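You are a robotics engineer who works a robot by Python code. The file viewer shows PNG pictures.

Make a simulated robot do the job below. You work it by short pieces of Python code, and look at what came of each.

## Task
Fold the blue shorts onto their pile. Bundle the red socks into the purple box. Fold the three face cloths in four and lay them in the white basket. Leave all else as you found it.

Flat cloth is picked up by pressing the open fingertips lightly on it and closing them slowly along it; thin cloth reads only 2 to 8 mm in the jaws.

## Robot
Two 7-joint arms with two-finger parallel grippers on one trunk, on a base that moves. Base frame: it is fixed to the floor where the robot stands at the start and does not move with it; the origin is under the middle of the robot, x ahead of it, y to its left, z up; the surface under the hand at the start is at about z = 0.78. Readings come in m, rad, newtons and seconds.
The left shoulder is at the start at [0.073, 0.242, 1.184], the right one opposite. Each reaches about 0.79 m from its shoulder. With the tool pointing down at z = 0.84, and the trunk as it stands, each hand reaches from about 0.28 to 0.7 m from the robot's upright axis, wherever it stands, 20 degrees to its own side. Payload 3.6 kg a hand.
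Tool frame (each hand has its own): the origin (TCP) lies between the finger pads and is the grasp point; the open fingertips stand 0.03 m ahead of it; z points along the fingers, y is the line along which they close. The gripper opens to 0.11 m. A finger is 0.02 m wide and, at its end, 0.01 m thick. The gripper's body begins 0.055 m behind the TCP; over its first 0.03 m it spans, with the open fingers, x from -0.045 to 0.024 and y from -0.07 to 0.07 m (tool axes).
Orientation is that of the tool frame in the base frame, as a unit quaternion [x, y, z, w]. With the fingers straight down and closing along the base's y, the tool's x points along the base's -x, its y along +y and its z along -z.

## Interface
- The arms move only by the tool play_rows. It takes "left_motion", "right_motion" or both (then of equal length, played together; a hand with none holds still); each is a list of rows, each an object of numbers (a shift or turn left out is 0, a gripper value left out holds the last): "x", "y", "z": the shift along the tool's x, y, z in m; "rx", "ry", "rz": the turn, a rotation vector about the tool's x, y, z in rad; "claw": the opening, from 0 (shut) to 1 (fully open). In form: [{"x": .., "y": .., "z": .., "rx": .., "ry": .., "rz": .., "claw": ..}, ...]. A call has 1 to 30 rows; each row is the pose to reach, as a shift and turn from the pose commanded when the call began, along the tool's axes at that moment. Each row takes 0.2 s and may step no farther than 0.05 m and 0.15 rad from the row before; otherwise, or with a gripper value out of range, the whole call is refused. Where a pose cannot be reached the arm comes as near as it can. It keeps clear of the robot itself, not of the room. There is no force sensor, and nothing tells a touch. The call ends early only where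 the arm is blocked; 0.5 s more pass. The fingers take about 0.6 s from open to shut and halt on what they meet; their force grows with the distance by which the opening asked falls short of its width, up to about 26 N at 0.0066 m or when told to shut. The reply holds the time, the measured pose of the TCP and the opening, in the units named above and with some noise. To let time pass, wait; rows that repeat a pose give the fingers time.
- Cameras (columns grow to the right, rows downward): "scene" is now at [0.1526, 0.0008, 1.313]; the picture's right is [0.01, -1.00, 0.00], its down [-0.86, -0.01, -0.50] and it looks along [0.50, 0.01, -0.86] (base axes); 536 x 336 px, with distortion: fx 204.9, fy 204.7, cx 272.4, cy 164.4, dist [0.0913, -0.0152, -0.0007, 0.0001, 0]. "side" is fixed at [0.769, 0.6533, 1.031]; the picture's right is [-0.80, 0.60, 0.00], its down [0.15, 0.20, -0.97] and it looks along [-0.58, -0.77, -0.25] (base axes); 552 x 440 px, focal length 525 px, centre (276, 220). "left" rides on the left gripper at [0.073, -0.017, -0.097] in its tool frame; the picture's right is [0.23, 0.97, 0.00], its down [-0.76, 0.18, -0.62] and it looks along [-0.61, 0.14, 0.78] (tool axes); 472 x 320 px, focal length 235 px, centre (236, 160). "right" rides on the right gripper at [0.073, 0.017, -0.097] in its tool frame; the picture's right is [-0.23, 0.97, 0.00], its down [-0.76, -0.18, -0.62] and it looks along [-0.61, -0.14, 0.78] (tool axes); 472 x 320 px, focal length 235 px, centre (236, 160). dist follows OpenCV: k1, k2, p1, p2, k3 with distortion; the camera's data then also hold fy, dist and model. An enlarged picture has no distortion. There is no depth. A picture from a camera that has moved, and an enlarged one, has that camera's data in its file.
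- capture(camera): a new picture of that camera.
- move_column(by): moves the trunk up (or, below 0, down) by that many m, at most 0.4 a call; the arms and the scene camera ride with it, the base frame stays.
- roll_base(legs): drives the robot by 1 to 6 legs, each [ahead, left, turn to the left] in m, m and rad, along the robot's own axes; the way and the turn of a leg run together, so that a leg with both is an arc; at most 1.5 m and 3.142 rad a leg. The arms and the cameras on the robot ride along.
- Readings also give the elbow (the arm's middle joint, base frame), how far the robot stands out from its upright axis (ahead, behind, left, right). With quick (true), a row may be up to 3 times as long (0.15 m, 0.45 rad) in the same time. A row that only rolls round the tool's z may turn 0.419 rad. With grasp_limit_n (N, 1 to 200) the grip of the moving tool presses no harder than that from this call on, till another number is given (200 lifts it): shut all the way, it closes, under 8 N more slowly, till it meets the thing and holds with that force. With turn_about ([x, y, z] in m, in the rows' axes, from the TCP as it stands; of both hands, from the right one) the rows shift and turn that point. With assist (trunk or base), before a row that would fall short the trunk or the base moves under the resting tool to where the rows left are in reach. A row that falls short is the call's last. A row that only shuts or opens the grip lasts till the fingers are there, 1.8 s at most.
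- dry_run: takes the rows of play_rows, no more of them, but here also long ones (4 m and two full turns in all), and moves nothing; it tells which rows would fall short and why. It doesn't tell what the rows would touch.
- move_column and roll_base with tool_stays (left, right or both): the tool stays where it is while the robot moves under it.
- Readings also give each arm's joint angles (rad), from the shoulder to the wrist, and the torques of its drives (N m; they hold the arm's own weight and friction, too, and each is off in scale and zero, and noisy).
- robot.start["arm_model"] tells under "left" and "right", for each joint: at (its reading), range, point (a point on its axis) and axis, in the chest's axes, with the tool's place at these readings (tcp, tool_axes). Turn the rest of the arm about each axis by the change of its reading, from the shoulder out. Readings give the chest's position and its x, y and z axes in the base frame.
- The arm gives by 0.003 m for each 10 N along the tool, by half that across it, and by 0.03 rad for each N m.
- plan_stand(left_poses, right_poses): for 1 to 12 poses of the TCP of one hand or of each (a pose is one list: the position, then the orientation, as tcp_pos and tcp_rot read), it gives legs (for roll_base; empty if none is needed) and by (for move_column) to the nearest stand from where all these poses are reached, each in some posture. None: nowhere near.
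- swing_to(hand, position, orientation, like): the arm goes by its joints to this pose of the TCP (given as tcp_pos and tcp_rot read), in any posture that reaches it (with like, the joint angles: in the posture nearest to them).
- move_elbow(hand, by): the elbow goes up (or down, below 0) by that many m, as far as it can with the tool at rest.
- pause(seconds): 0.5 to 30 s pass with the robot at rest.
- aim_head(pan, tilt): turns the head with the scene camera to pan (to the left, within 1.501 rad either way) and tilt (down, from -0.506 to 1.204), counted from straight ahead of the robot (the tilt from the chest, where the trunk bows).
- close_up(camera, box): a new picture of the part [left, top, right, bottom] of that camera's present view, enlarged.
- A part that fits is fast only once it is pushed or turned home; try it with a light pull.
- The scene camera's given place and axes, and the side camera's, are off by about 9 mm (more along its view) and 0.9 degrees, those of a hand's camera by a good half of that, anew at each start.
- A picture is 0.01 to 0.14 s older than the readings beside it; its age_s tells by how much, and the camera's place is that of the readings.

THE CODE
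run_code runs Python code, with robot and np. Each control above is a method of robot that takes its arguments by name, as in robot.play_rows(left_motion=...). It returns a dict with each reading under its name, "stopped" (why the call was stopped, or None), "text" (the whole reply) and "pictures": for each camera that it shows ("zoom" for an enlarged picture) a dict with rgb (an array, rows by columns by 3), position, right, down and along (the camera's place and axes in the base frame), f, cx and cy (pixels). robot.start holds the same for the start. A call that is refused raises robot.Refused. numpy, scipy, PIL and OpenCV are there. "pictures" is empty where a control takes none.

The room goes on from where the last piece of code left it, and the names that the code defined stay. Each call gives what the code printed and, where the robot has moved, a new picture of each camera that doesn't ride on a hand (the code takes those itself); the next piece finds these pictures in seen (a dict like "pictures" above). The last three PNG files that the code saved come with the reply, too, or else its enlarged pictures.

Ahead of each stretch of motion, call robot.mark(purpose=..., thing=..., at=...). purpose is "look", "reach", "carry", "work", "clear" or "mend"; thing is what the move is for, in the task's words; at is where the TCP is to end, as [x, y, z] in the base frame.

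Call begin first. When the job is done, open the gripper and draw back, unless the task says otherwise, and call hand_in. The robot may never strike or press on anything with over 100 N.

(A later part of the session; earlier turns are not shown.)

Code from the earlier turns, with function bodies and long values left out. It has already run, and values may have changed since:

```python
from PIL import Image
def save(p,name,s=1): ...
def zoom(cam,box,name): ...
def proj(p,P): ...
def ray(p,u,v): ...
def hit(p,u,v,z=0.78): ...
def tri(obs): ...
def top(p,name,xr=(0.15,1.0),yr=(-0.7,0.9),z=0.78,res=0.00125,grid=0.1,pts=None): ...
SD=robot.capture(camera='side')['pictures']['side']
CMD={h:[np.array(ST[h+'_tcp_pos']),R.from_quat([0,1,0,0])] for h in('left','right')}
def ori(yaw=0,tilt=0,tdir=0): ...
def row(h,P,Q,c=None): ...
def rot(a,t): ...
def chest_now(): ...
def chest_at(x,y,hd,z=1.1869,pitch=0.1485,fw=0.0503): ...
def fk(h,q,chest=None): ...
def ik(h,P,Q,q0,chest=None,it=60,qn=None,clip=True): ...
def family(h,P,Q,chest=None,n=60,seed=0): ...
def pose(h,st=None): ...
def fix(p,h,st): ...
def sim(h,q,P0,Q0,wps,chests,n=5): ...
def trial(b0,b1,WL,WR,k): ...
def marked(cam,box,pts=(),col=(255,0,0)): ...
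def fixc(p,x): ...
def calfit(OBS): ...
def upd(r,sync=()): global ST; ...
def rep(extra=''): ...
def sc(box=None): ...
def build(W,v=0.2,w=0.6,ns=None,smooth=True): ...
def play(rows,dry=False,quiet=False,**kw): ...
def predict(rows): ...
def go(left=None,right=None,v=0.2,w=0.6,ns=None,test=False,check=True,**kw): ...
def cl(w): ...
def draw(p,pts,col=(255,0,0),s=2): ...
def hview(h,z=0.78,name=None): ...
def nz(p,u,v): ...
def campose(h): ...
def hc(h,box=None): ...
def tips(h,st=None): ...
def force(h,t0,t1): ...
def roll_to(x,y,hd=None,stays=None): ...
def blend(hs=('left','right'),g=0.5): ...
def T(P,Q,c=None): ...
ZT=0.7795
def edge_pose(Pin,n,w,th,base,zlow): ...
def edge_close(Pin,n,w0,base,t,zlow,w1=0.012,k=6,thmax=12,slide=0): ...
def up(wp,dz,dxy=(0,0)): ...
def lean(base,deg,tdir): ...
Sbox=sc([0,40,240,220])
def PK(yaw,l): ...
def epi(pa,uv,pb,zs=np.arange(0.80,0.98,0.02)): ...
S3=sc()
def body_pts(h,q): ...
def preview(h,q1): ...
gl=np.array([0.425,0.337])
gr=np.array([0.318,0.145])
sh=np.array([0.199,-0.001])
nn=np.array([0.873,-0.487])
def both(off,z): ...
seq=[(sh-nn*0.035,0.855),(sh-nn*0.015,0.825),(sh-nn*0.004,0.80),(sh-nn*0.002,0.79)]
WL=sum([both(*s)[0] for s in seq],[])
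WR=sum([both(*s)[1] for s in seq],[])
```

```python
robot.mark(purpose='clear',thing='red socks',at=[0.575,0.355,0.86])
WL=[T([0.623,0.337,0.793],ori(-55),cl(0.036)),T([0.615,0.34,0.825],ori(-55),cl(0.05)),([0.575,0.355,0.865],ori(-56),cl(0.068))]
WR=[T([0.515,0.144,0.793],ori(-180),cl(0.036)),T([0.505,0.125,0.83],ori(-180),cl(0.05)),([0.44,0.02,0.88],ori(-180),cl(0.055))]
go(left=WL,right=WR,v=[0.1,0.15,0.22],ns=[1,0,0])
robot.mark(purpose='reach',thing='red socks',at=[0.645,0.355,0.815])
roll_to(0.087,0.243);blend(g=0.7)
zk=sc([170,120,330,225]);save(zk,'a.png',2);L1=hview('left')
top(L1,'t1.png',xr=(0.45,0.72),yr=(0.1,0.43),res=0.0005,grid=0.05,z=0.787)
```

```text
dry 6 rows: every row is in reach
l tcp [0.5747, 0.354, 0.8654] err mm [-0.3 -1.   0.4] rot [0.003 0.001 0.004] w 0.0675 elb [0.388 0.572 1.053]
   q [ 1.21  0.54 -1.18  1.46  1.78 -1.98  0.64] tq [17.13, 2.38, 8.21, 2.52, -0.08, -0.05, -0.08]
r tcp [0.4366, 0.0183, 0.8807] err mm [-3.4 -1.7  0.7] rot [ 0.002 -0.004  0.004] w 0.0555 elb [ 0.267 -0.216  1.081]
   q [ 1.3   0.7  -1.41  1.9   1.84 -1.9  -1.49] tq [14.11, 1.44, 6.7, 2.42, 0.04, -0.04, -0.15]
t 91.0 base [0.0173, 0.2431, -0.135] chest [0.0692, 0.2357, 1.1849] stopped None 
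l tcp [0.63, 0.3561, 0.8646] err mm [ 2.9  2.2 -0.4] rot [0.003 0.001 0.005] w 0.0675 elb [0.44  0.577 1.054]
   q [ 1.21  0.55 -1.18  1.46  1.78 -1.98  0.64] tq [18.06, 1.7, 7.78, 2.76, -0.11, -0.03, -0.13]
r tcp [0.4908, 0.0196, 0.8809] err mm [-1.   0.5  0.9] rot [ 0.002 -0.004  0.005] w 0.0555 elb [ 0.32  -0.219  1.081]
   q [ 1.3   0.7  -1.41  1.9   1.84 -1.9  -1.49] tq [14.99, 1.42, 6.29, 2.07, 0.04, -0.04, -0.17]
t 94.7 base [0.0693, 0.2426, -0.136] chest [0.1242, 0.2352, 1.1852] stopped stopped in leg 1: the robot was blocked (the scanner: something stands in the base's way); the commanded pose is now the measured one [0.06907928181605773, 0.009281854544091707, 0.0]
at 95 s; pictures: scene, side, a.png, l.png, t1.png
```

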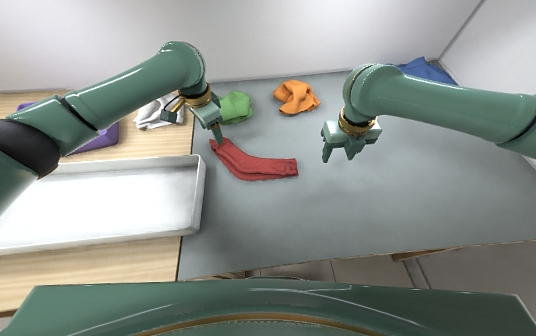

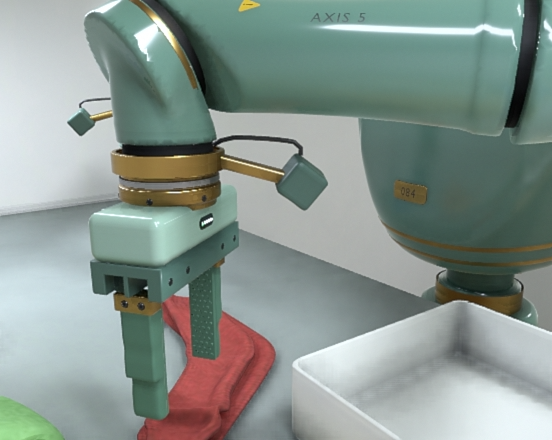

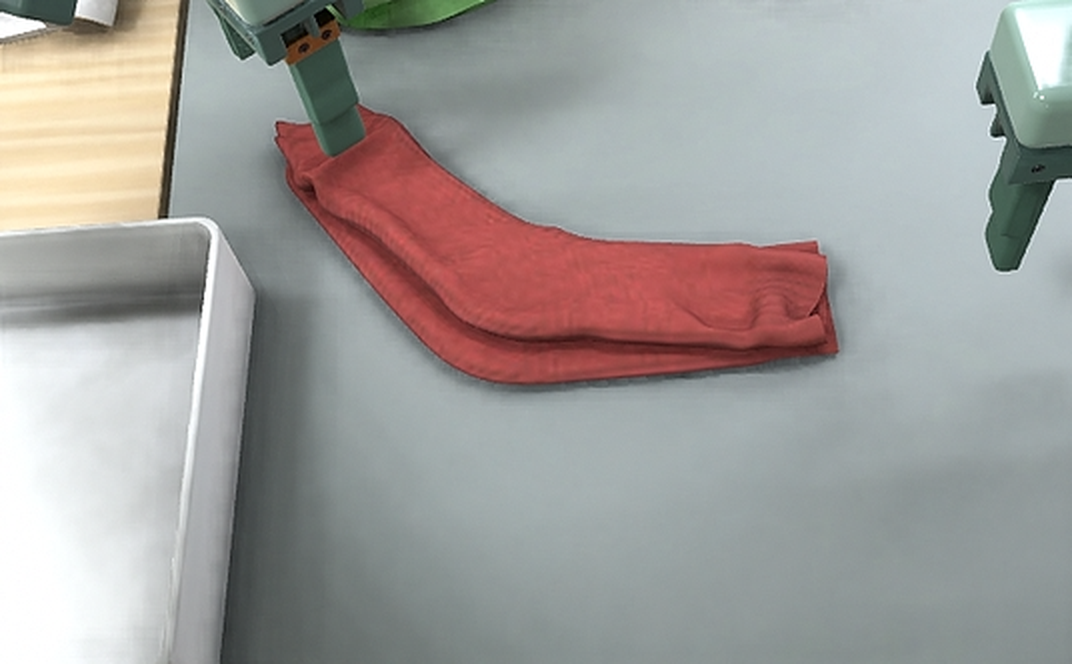

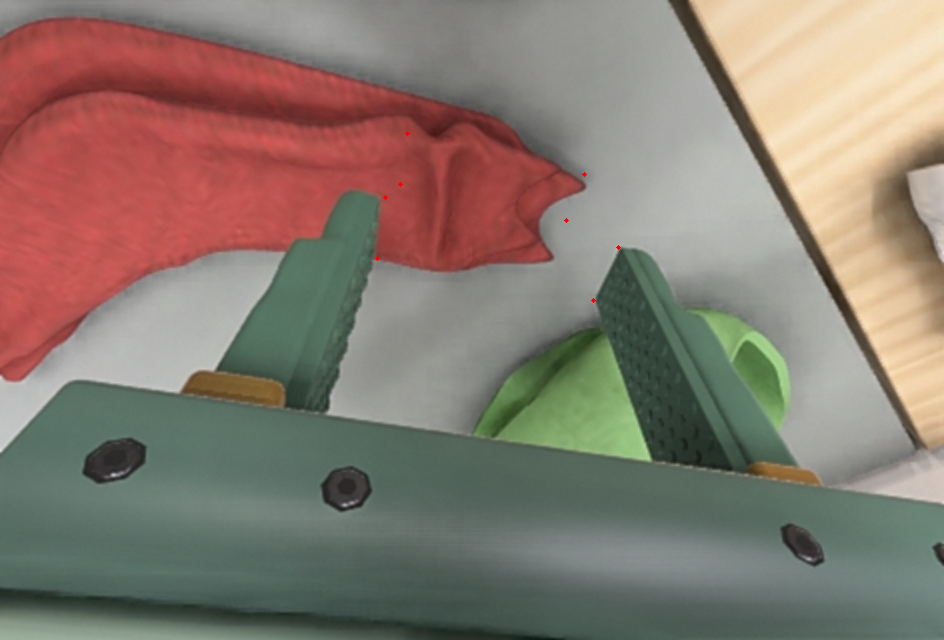

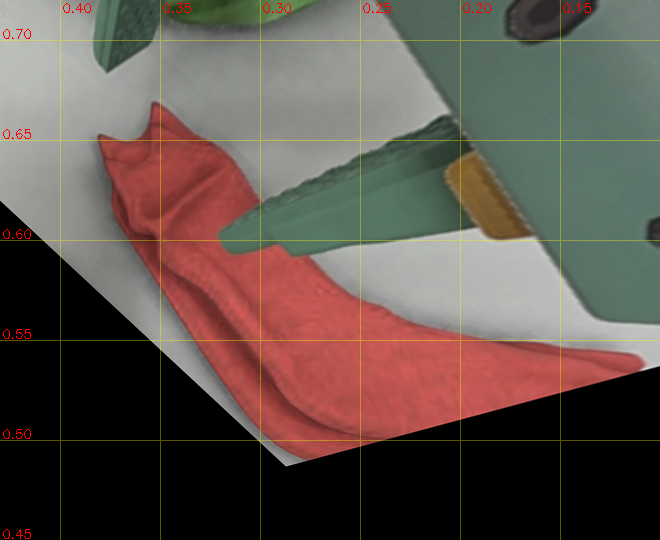

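```python
CMD['left']=list(pose('left'));CMD['right']=list(pose('right'))
n=np.array([0.82,0.572]);B=ori(-55)
E=edge_close([0.606,0.330],n,0.068,B,0.0045,ZT-0.0005,w1=0.016,k=4,thmax=12)
W=[up(E[0],0.012),E[0]]+E[1:]+[(None,None,0.0)]
go(left=W,v=[0.12,0.04]+[0.2]*5,test=True)
go(left=W,v=[0.12,0.04]+[0.2]*5,check=False)
save(hc('left',[130,40,350,200]),'b.png',2);zoom('side',[100,300,300,440],'a.png');
```

```text
pred l [ 1.113  0.46  -1.133  1.251  1.827 -1.885  0.455] elbow end [0.435 0.553 1.026] ymin 0.553 zmin 1.026 err 0.000 marg 0.86
dry 9 rows: every row is in reach
l tcp [0.6183, 0.3372, 0.8127] err mm [ 0.9 -0.8  1.5] rot [-0.001  0.001 -0.001] w 0.0070 elb [0.435 0.553 1.027]
   q [ 1.12  0.46 -1.14  1.25  1.83 -1.89  0.46] tq [15.35, 0.26, 5.6, 3.08, 0.29, 0.19, -0.13]
r tcp [0.4907, 0.0197, 0.881] err mm [-0.1  0.1  0.1] rot [0. 0. 0.] w 0.0555 elb [ 0.32  -0.219  1.081]
   q [ 1.3   0.7  -1.41  1.9   1.84 -1.9  -1.49] tq [14.96, 1.26, 6.67, 2.31, 0.11, -0.13, -0.13]
t 101.6 base [0.0693, 0.2426, -0.136] chest [0.1241, 0.2352, 1.1852] stopped None
at 102 s; pictures: scene, side, b.png, a.png
```

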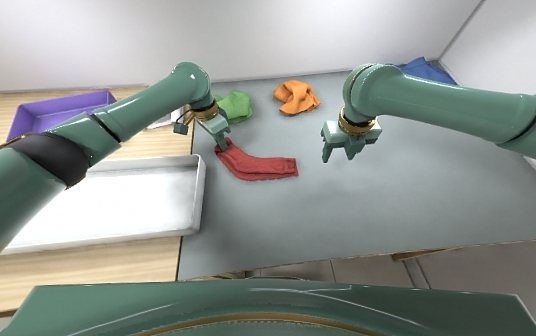

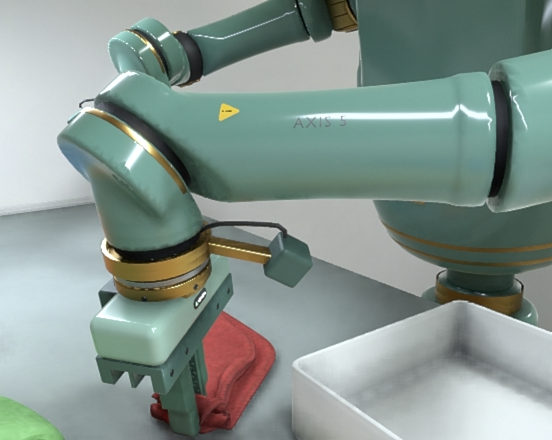

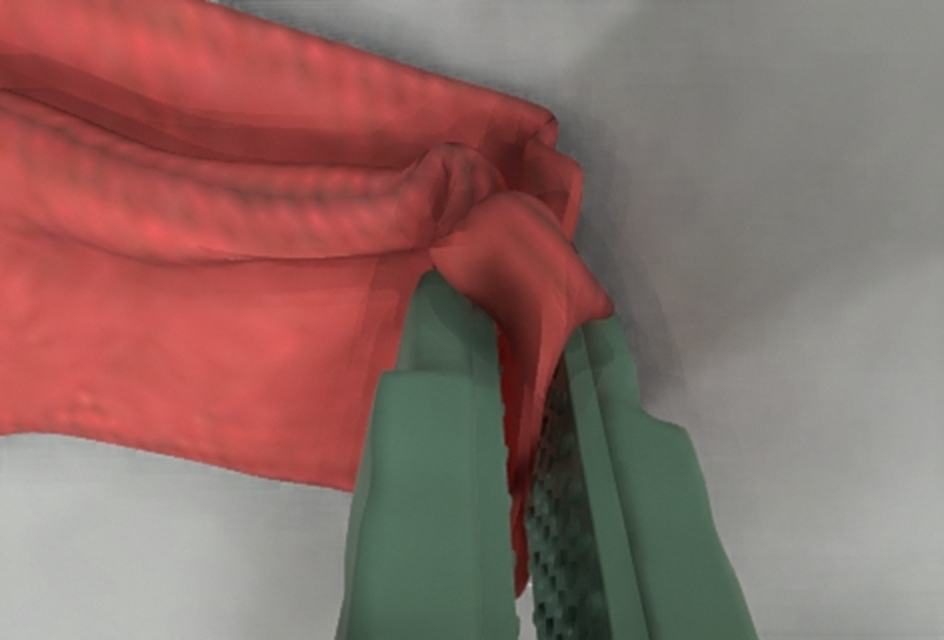

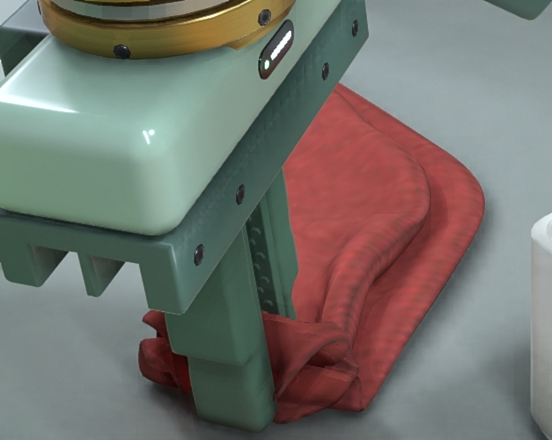

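```python
robot.mark(purpose='work',thing='red socks',at=[0.525,0.245,0.825])
def LK(yaw,l):return lean(ori(yaw),l,yaw+90)
WL=[T([0.603,0.328,0.812],LK(-53,-3)),T([0.578,0.308,0.832],LK(-47,15)),T([0.552,0.281,0.825],LK(-39,35)),T([0.538,0.262,0.808],LK(-34,50))]
WR=[([0.485,-0.01,0.885],None),([0.475,-0.045,0.89],None),([0.465,-0.08,0.895],None),([0.46,-0.10,0.895],None)]
go(left=WL,right=WR,test=True)
go(left=WL,right=WR,v=0.12,w=0.55)
save(hc('left'),'b.png',2);zoom('side',[100,270,320,440],'a.png');
```

```text
pred l [ 1.386 -0.07  -1.964  1.389  1.963 -2.575  2.173] elbow end [0.455 0.385 1.071] ymin 0.385 zmin 1.033 err 0.000 marg 0.29
pred r [ 1.244  1.054 -1.312  2.     1.873 -1.836 -1.78 ] elbow end [ 0.236 -0.284  1.107] ymin -0.284 zmin 1.084 err 0.000 marg 0.51
dry 12 rows: every row is in reach
dry 13 rows: every row is in reach
l tcp [0.5241, 0.2406, 0.8273] err mm [-1.  -2.3  0. ] rot [-0.     0.001  0.001] w 0.0069 elb [0.457 0.38  1.079]
   q [ 1.42 -0.09 -2.01  1.39  1.97 -2.51  2.15] tq [15.88, -2.04, 6.54, 0.24, -0.33, -0.69, -0.13]
r tcp [0.4585, -0.1006, 0.8943] err mm [-1.5 -0.6 -0.7] rot [0. 0. 0.] w 0.0555 elb [ 0.235 -0.282  1.104]
   q [ 1.25  1.05 -1.31  2.    1.87 -1.84 -1.78] tq [12.86, 2.88, 6.46, 1.93, 0.02, -0.16, -0.13]
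t 104.9 base [0.0693, 0.2426, -0.136] chest [0.124, 0.235, 1.1856] stopped None
at 105 s; pictures: scene, side, b.png, a.png
```

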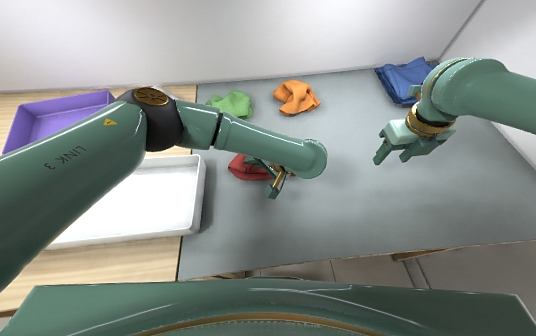

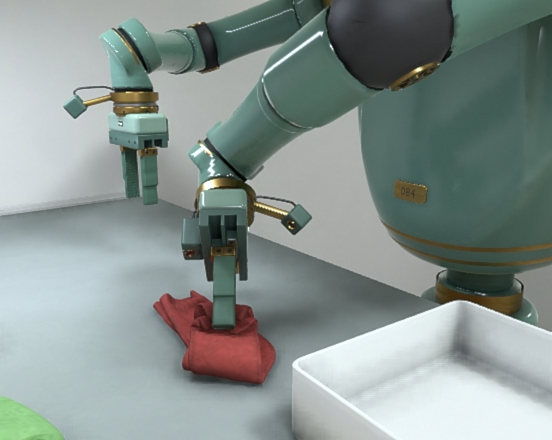

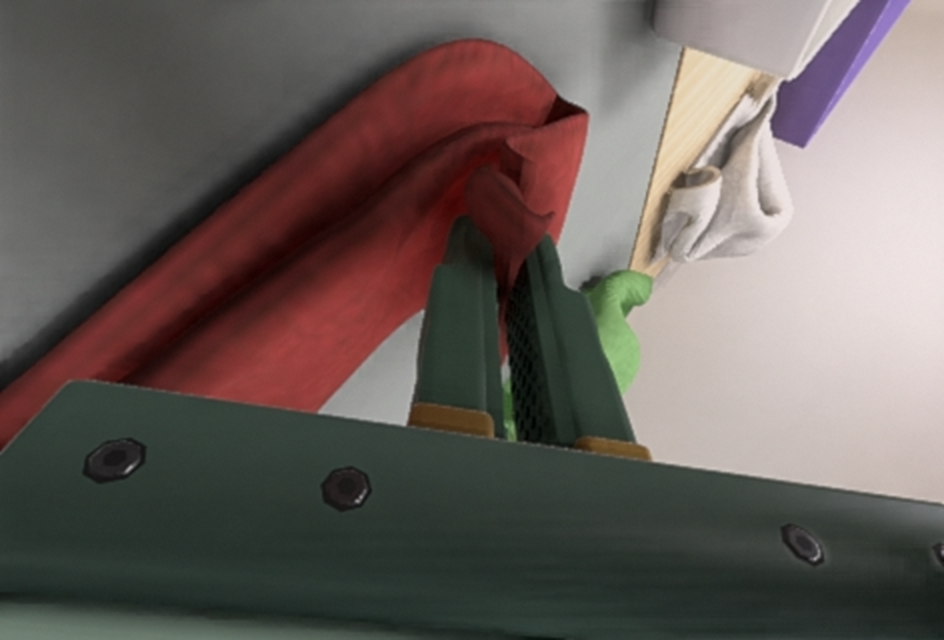

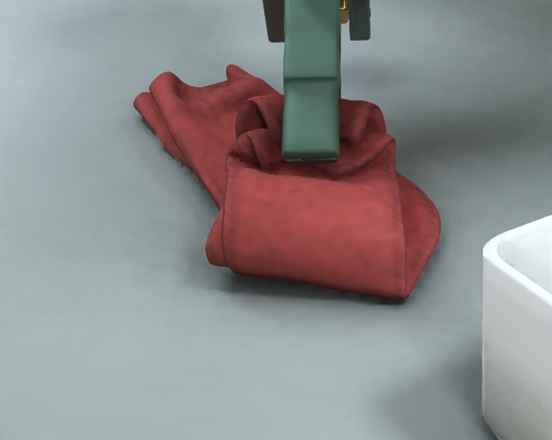

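```python
robot.mark(purpose='clear',thing='red socks',at=[0.50,0.42,0.94])
Q=LK(-34,50);d=np.array([-0.56,-0.83,0]);P0=np.array([0.538,0.262,0.808])
go(left=[T(P0+d*0.006+[0,0,0.001],Q,cl(0.02)),T(P0+d*0.042+[0,0,0.001],Q,cl(0.022)),T(P0+d*0.055+[0,0,0.04],LK(-34,42),cl(0.04))],v=[0.04,0.08,0.15],ns=[1,0,0])
robot.mark(purpose='reach',thing='red socks',at=[0.517,0.137,0.812])
go(left=[T([0.505,0.31,0.90],LK(-30,18),cl(0.08)),([0.50,0.42,0.94],ori(-30),cl(0.10))],right=[([0.485,0.0,0.885],None,cl(0.055)),([0.517,0.132,0.85],ori(-180),cl(0.055))],v=0.22)
zoom('side',[100,250,320,440],'a.png');R1=hview('right');top(R1,'t1.png',xr=(0.44,0.64),yr=(0.07,0.37),res=0.0004,grid=0.05,z=0.787)
```

```text
dry 6 rows: every row is in reach
l tcp [0.4968, 0.1957, 0.869] err mm [ 0.8 -4.  -1.3] rot [-0.003  0.002 -0.004] w 0.0404 elb [0.46  0.361 1.114]
   q [ 1.52 -0.14 -1.92  1.46  2.12 -2.49  2.18] tq [15.52, -1.54, 7.14, 0.55, -0.23, -0.55, -0.06]
r tcp [0.4586, -0.1007, 0.8944] err mm [-1.4 -0.7 -0.6] rot [0. 0. 0.] w 0.0555 elb [ 0.235 -0.283  1.107]
   q [ 1.25  1.05 -1.31  2.    1.88 -1.84 -1.78] tq [12.67, 3.42, 6.14, 2.11, 0.1, -0.15, -0.18]
t 106.6 base [0.0693, 0.2426, -0.136] chest [0.1243, 0.2349, 1.1848] stopped None 
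dry 8 rows: every row is in reach
l tcp [0.5018, 0.4222, 0.9425] err mm [1.8 2.2 2.5] rot [-0.004 -0.001  0.002] w 0.1000 elb [0.389 0.691 1.118]
   q [ 1.36  0.99 -1.32  2.17  2.04 -2.    1.42] tq [12.62, 3.01, 7.5, 1.56, -0.19, -0.03, -0.09]
r tcp [0.5181, 0.1347, 0.8487] err mm [ 1.1  2.7 -1.3] rot [-0.002 -0.     0.006] w 0.0555 elb [ 0.375 -0.114  1.06 ]
   q [ 1.29  0.33 -1.47  1.63  1.76 -1.89 -1.39] tq [15.41, -0.25, 6.6, 3.19, 0.04, -0.04, -0.21]
t 109.3 base [0.0693, 0.2426, -0.136] chest [0.1244, 0.235, 1.1835] stopped None
at 109 s; pictures: scene, side, a.png, r.png, t1.png
```

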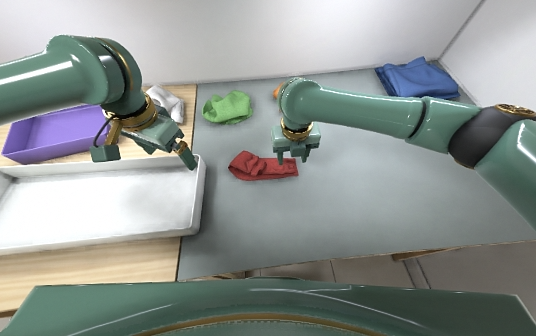

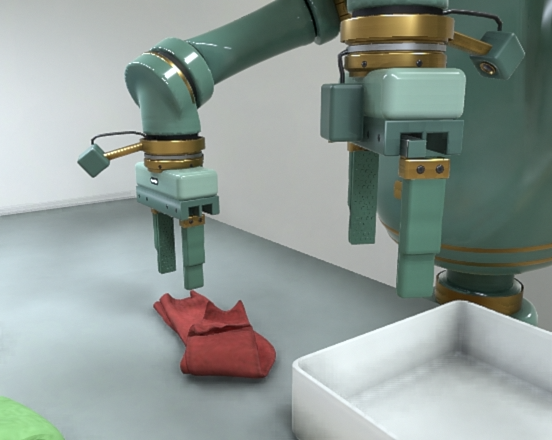

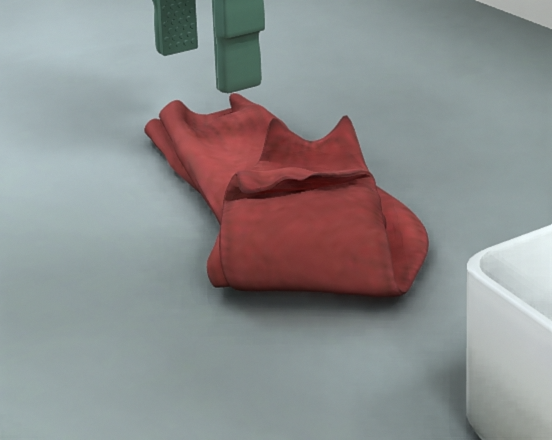

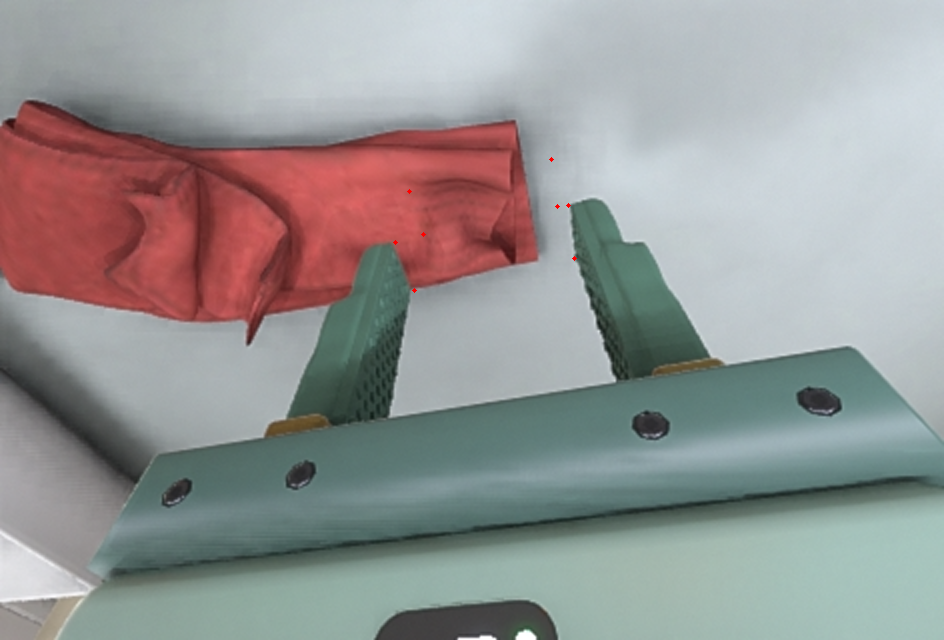

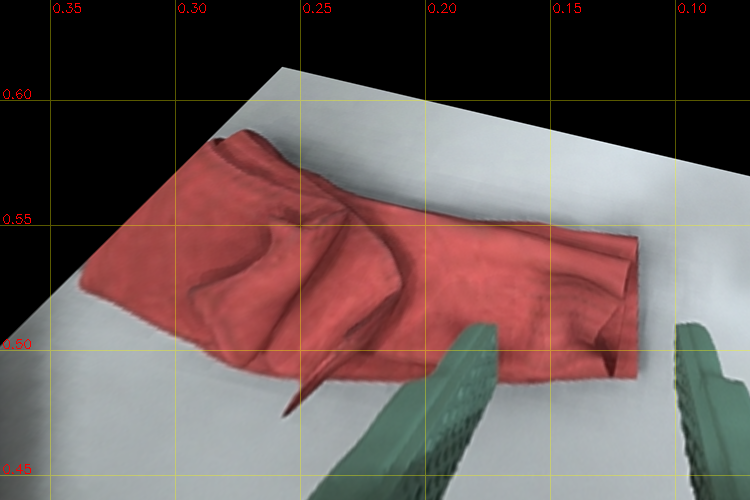

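```python
blend(g=0.5)
n=np.array([0,-1.]);B=ori(-180)
E=edge_close([0.517,0.156],n,0.05,B,0.0045,ZT-0.0005,w1=0.016,k=3,thmax=12)
go(right=[up(E[0],0.012),E[0]]+E[1:]+[(None,None,0.0)],v=[0.12,0.04]+[0.2]*4)
save(hc('right',[130,40,350,200]),'b.png',2)
def RK(yaw,l):return lean(ori(yaw),l,yaw+90)
WR=[T([0.517,0.163,0.815],RK(-181,-6)),T([0.520,0.195,0.842],RK(-187,3)),T([0.530,0.24,0.842],RK(-196,12)),T([0.541,0.27,0.82],RK(-203,18))]
WL=[([0.50,0.45,0.945],None),([0.50,0.49,0.95],None),([0.50,0.53,0.95],None),([0.50,0.55,0.95],None)]
go(left=WL,right=WR,test=True)
```

```text
dry 8 rows: every row is in reach
l tcp [0.5016, 0.4224, 0.9425] err mm [0.7 1.3 1.3] rot [-0.001 -0.003  0.001] w 0.1000 elb [0.389 0.691 1.118]
   q [ 1.36  0.99 -1.32  2.17  2.04 -2.    1.42] tq [13.61, 2.36, 8.03, 1.29, -0.15, -0.04, -0.1]
r tcp [0.5163, 0.1414, 0.8128] err mm [-0.7 -0.6  1.6] rot [ 0.     0.002 -0.004] w 0.0073 elb [ 0.345 -0.135  1.019]
   q [ 1.13  0.39 -1.37  1.61  1.63 -1.64 -1.62] tq [14.71, 0.07, 5.73, 2.95, -0.05, 0.04, -0.18]
t 116.2 base [0.0693, 0.2426, -0.136] chest [0.1242, 0.2353, 1.1835] stopped None 
pred l [ 1.261  1.372 -1.207  2.156  2.046 -1.873  0.979] elbow end [0.299 0.759 1.151] ymin 0.710 zmin 1.125 err 0.000 marg 0.32
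pred r [ 1.387 -0.401 -1.627  0.629  1.964 -2.084 -1.063] elbow end [0.388 0.106 1.089] ymin -0.111 zmin 1.043 err 0.026 marg 0.00
dry 7 rows: every row is in reach
at 116 s; pictures: scene, side, b.png
```

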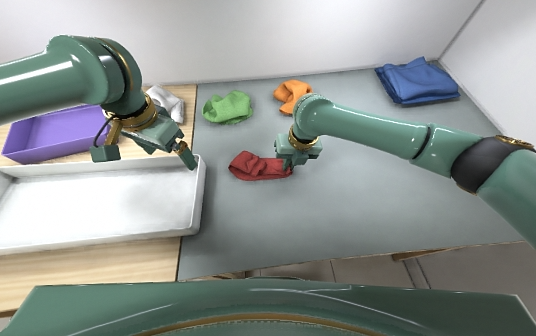

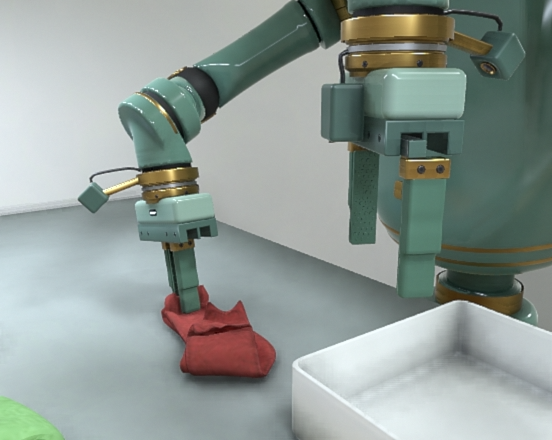

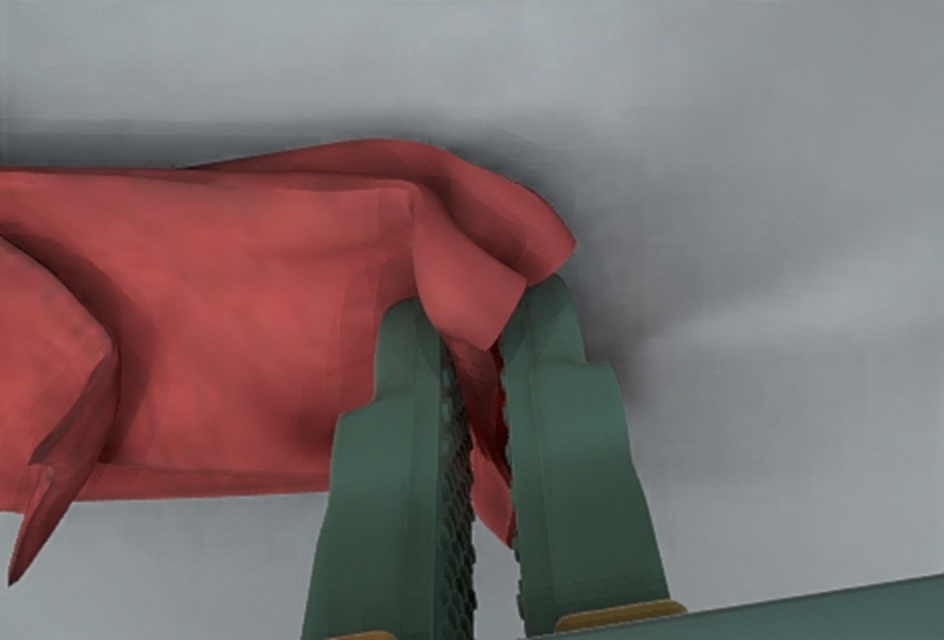

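```python
robot.mark(purpose='work',thing='red socks',at=[0.541,0.272,0.845])
WR=[T([0.517,0.163,0.815],RK(-181,-8)),T([0.520,0.195,0.845],RK(-187,-2)),T([0.530,0.24,0.845],RK(-196,4)),T([0.542,0.274,0.818],RK(-203,8))]
go(left=WL+[(None,None)],right=WR+[T([0.56,0.315,0.815],RK(-203,0))],test=True)
go(left=WL,right=WR,v=0.13)
save(hc('right'),'b.png',2);zoom('side',[100,270,320,440],'a.png');
```

```text
pred l [ 1.261  1.372 -1.207  2.156  2.046 -1.873  0.979] elbow end [0.299 0.759 1.151] ymin 0.710 zmin 1.125 err 0.000 marg 0.32
pred r [ 1.342 -0.324 -1.512  0.84   1.73  -1.764 -1.155] elbow end [0.392 0.083 1.077] ymin -0.116 zmin 1.040 err 0.000 marg 0.08
dry 9 rows: every row is in reach
dry 8 rows: every row is in reach
l tcp [0.4997, 0.5487, 0.9486] err mm [-0.3 -1.3 -1.4] rot [-0.002  0.001  0.001] w 0.1000 elb [0.299 0.759 1.151]
   q [ 1.26  1.37 -1.22  2.16  2.04 -1.86  0.98] tq [10.56, 4.66, 7.5, 0.6, -0.11, -0.14, -0.08]
r tcp [0.5435, 0.2777, 0.8474] err mm [-0.1 -0.1 -0.3] rot [ 0.001  0.    -0.   ] w 0.0072 elb [0.399 0.064 1.079]
   q [ 1.37 -0.25 -1.57  0.96  1.86 -1.94 -1.01] tq [15.7, -2.48, 4.79, 2.98, 0.06, -0.07, -0.13]
t 118.4 base [0.0693, 0.2426, -0.136] chest [0.1244, 0.235, 1.1835] stopped None
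at 118 s; pictures: scene, side, b.png, a.png
```

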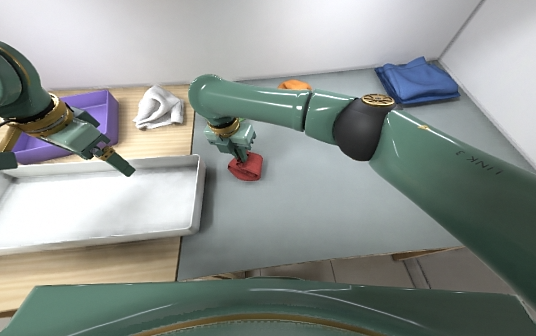

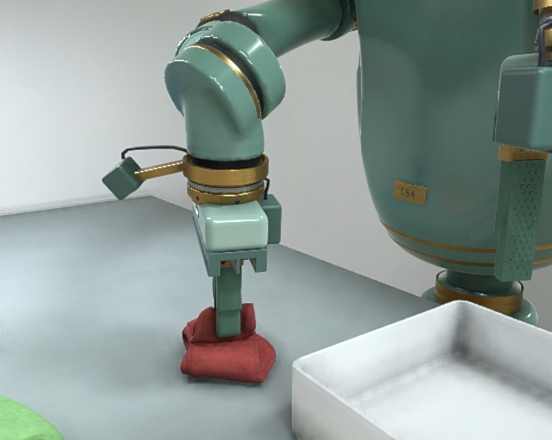

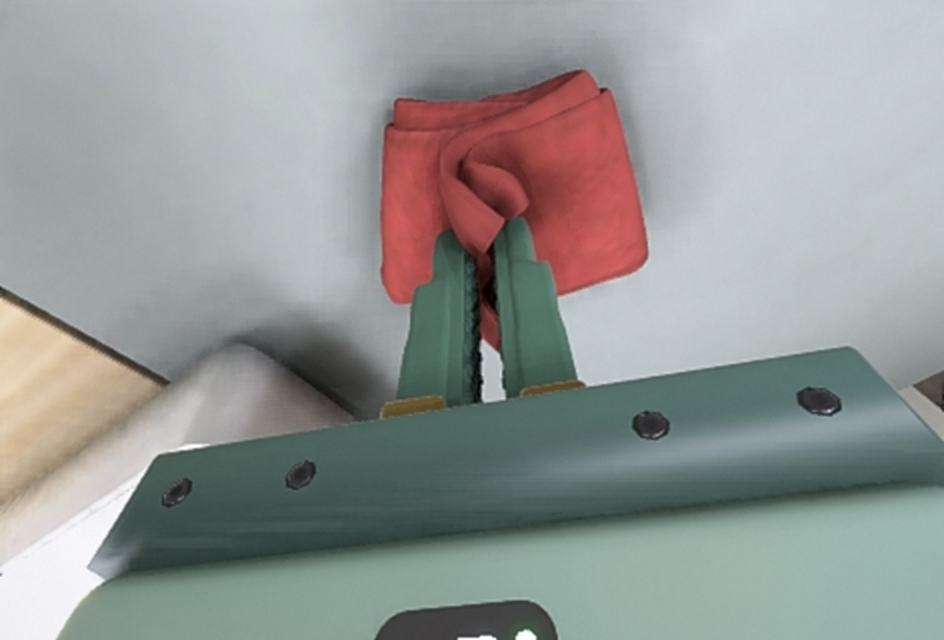

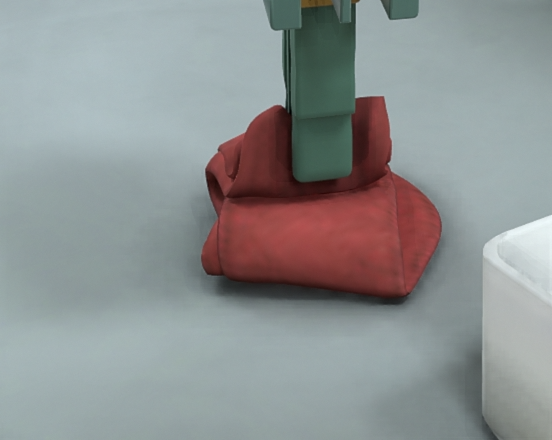

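```python
robot.mark(purpose='clear',thing='red socks',at=[0.47,0.02,0.93])
d=np.array([0.39,0.92,0]);P0=np.array([0.542,0.274,0.818])
go(right=[T(P0+d*0.009+[0,0,-0.002],RK(-203,5),cl(0.022)),T(P0+d*0.045+[0,0,-0.004],RK(-203,0),cl(0.024)),T(P0+d*0.048+[0,0,0.035],RK(-203,-3),cl(0.03)),([0.52,0.18,0.925],ori(-192),cl(0.04)),([0.47,0.02,0.93],ori(-180),cl(0.05))],v=[0.05,0.07,0.15,0.24,0.24],ns=[1,0,0,0,0])
zoom('side',[100,270,320,440],'a.png');zk=sc([205,135,290,195]);save(zk,'b.png',2);top(zk,'t1.png',xr=(0.44,0.64),yr=(0.17,0.39),res=0.0004,grid=0.05,z=0.795)
```

```text
dry 14 rows: every row is in reach
l tcp [0.4995, 0.5487, 0.9487] err mm [-0.5 -1.3 -1.3] rot [-0.001 -0.003  0.001] w 0.1000 elb [0.299 0.759 1.151]
   q [ 1.26  1.37 -1.22  2.16  2.04 -1.86  0.98] tq [10.17, 4.14, 7.62, 1.02, -0.1, -0.11, -0.12]
r tcp [0.4694, 0.0182, 0.9293] err mm [-0.6 -1.8 -0.7] rot [-0.002  0.004  0.002] w 0.0498 elb [ 0.321 -0.228  1.111]
   q [ 1.41  0.75 -1.4   2.04  2.01 -2.   -1.36] tq [14.56, 0.28, 6.26, 1.45, 0.1, -0.17, -0.2]
t 122.0 base [0.0693, 0.2426, -0.136] chest [0.1242, 0.2351, 1.1836] stopped None
at 122 s; pictures: scene, side, a.png, b.png, t1.png
```

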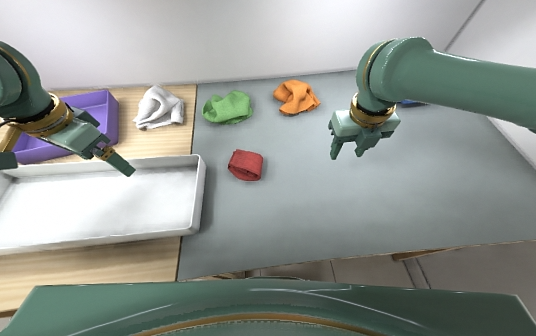

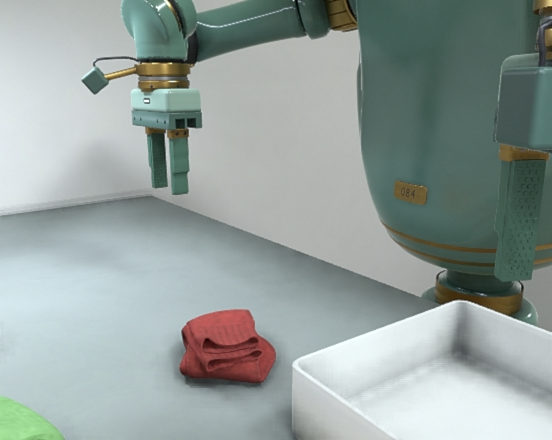

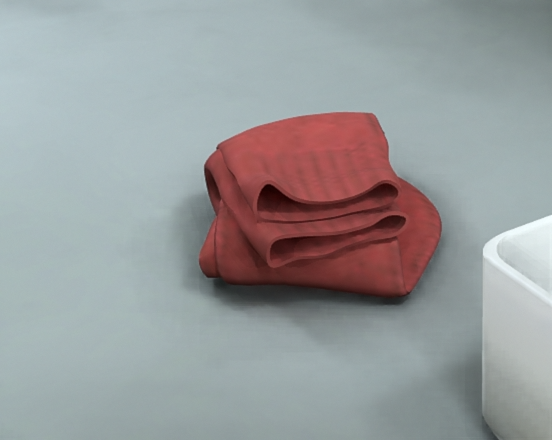

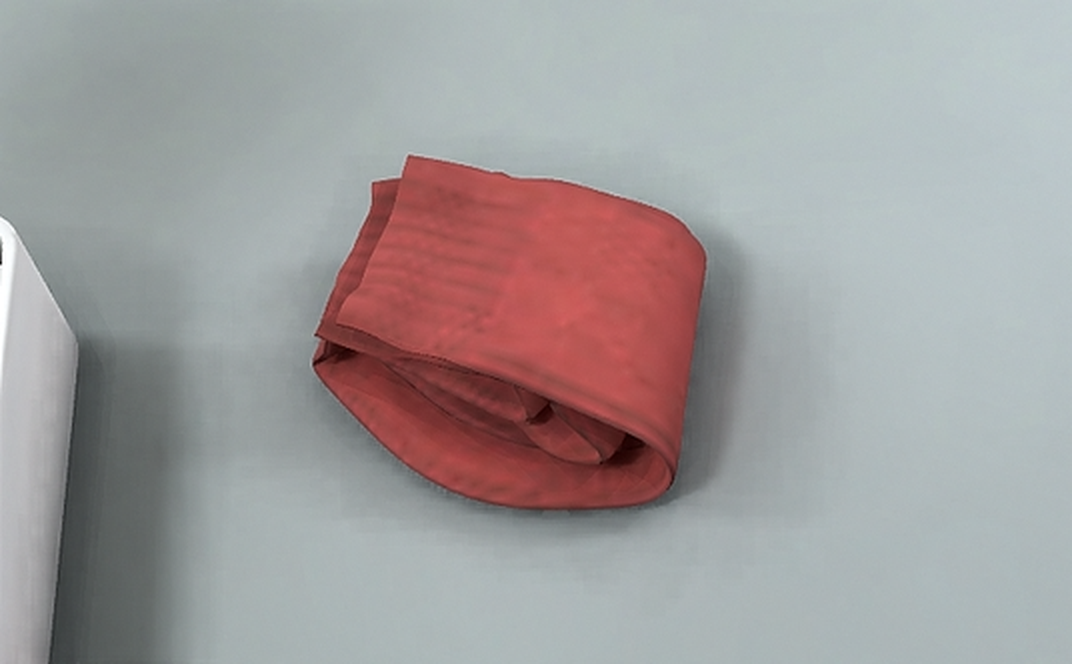

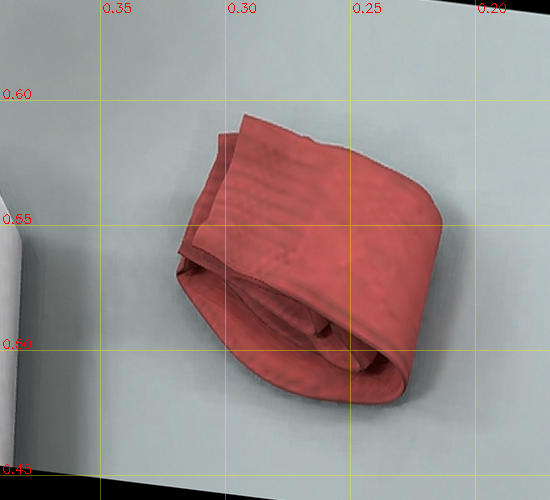

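```python
blend(g=0.5)
bas=[hit(S3,0,0)]*0
pa,a=marked('side',[130,140,215,208],tips('right'))
pb,b=marked('side',[460,215,552,290],tips('left'))
Image.fromarray(np.hstack([a,b])).save('a.png')
print(np.array(tips('right')),np.array(tips('left')))
Image.fromarray(draw(SD,tips('left')[:0]+[[0.323,-0.072,0.784],[0.571,-0.09,0.783],[0.487,0.117,0.785],[0.546,0.116,0.785],[0.288,0.117,0.785],[0.345,0.116,0.785],[0.384,-0.406,0.788],[0.26,-0.513,0.78]]+
  [np.array(robot.start[h+'_tcp_pos'])+[sx*0.0097,sy*0.056,-0.03] for h in('left','right') for sx in(-1,1) for sy in(-1,1)],col=(255,255,0))).save('b.png')
```

```text
[[ 0.46   0.044  0.9  ]
 [ 0.479  0.044  0.9  ]
 [ 0.46  -0.006  0.9  ]
 [ 0.479 -0.006  0.9  ]] [[0.483 0.501 0.919]
 [0.466 0.511 0.919]
 [0.533 0.588 0.919]
 [0.516 0.597 0.919]]
at 122 s; pictures: a.png, b.png
```

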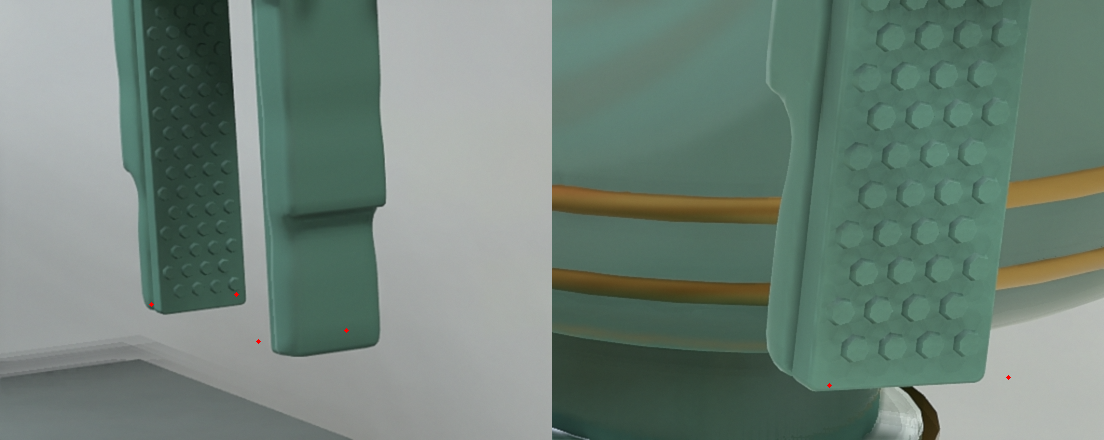

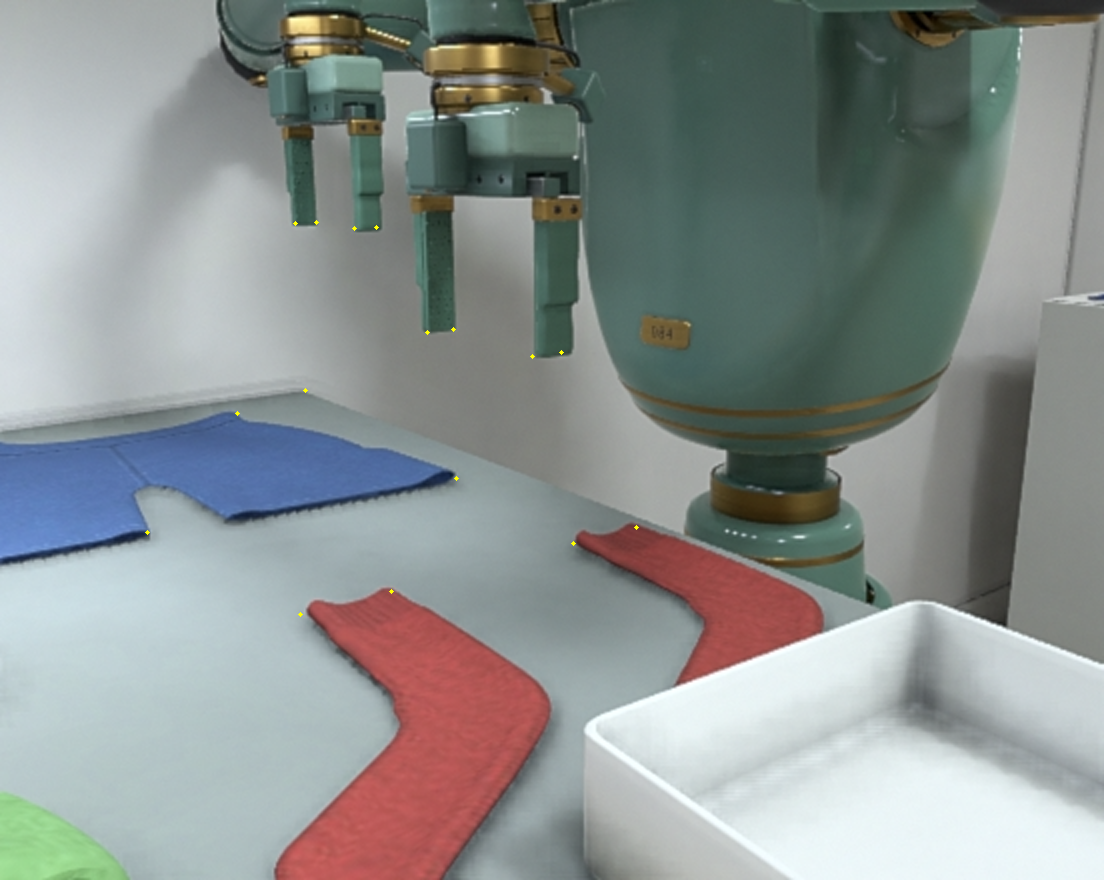

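```python
def sd(box=None):
    return robot.capture(camera='side')['pictures']['side'] if box is None else robot.close_up(camera='side',box=box)['pictures']['zoom']
zs=sd([100,270,320,440])
print('toe fold near',tri([(zs,407,293),(zk,315/2,365/2)]))
print('top cuff near',tri([(zs,398,185),(zk,338/2,321/2)]),'top cuff far',tri([(zs,262,186),(zk,408/2,156/2)]))
print('low cuff near',tri([(zs,406,219),(zk,316/2,334/2)]),'low cuff far',tri([(zs,270,243),(zk,373/2,182/2)]))
print('toe fold far',hit(zs,203,272,0.788))
zb=sc([0,75,135,180]);save(zb,'a.png',2);save(Sbox,'b.png',2)
```

```text
toe fold near (array([0.535, 0.322, 0.785]), [0.0012680494096723412, 0.0012680494096722725])
top cuff near (array([0.528, 0.309, 0.818]), [0.0003496799066780575, 0.0003496799066779682]) top cuff far (array([0.572, 0.289, 0.824]), [0.0014725885559573465, 0.0014725885559572897])
low cuff near (array([0.53 , 0.316, 0.809]), [0.000549019429370256, 0.000549019429370295]) low cuff far (array([0.576, 0.301, 0.808]), [0.0011689727384869668, 0.0011689727384868631])
toe fold far [0.586 0.273 0.788]
at 122 s; pictures: a.png, b.png
```

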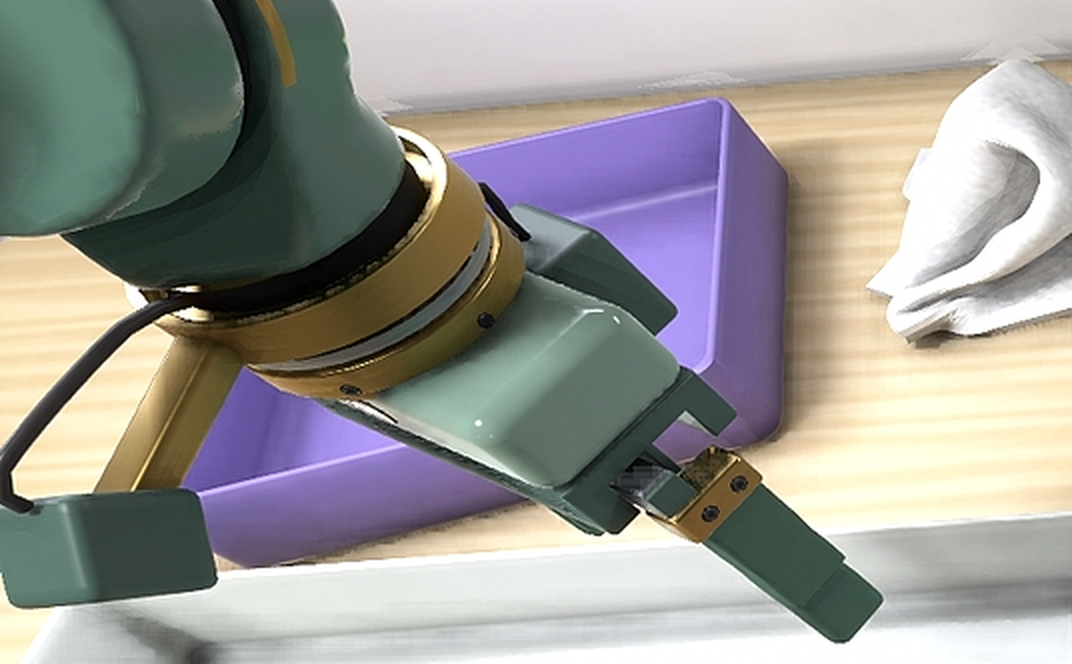

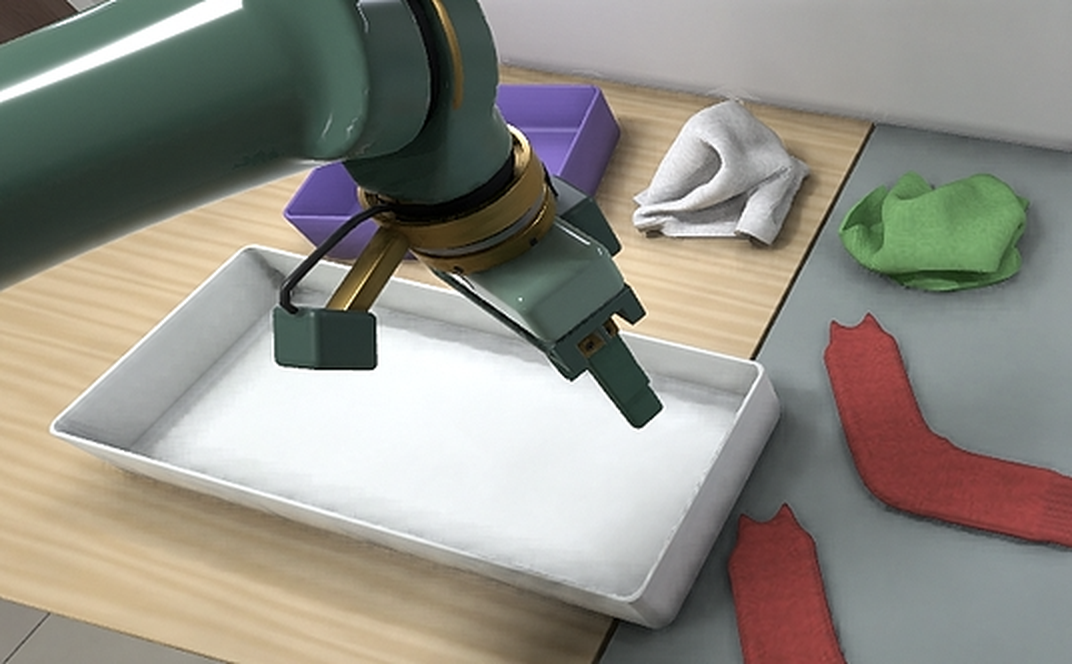

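```python
print('box rim',tri([(Sbox,299,42.5),(zb,361,49)]),'bottoms',hit(zb,394,89),hit(zb,390,217),hit(zb,120,283))
for z in(0.835,0.845):print(z,hit(zb,361,49,z),hit(zb,356,182,z),hit(Sbox,142.5,106.5,z))
print('basket rim',tri([(SD,590/2,725/2),(Sbox,762/2,363/2)]),tri([(SD,921/2,602/2),(Sbox,636/2,603/2)]),hit(Sbox,25,216,0.84),hit(Sbox,124,123,0.84))
n=np.array([0.5,0.866]);B=ori(-30)
E=edge_close([0.532,0.264],n,0.06,B,0.016,ZT-0.0005,w1=0.026,k=3,thmax=28)
robot.mark(purpose='reach',thing='red socks',at=E[0][0].tolist())
W=[([0.545,0.38,0.915],lean(B,8,-120),cl(0.075)),up(E[0],0.045),up(E[0],0.012),E[0]]
go(left=W,v=[0.24,0.2,0.12,0.04])
save(hc('left',[130,30,350,200]),'b.png',2);zoom('side',[100,270,320,440],'a.png');
```

```text
box rim (array([0.859, 0.7  , 0.828]), [0.0006350566881026628, 0.0006350566881025561]) bottoms [0.848 0.692 0.78 ] [0.667 0.653 0.78 ] [0.621 0.885 0.78 ]
0.835 [0.849 0.692 0.835] [0.666 0.649 0.835] [0.618 0.875 0.835]
0.845 [0.836 0.682 0.845] [0.657 0.641 0.845] [0.611 0.859 0.845]
basket rim (array([0.556, 0.39 , 0.84 ]), [0.0023233728352091347, 0.00232337283520905]) (array([0.358, 0.393, 0.838]), [0.0002803459153898901, 0.00028034591538991284]) [0.376 0.877 0.84 ] [0.572 0.87  0.84 ]
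dry 11 rows: every row is in reach
l tcp [0.5485, 0.2927, 0.8189] err mm [-1.7 -2.8  2.1] rot [-0.003 -0.001 -0.002] w 0.0597 elb [0.425 0.583 1.03 ]
   q [ 1.12  0.56 -1.3   1.62  1.77 -1.66  1.09] tq [13.92, 1.69, 5.34, 1.84, -0.09, -0.14, -0.02]
r tcp [0.4691, 0.0181, 0.9293] err mm [-0.6 -1.  -0.4] rot [-0.001  0.002  0.001] w 0.0498 elb [ 0.321 -0.228  1.111]
   q [ 1.41  0.75 -1.4   2.04  2.01 -2.   -1.36] tq [13.96, 1.36, 6.33, 1.17, -0.05, -0.09, -0.24]
t 124.5 base [0.0693, 0.2426, -0.136] chest [0.1231, 0.235, 1.1843] stopped None
at 125 s; pictures: scene, side, b.png, a.png
```

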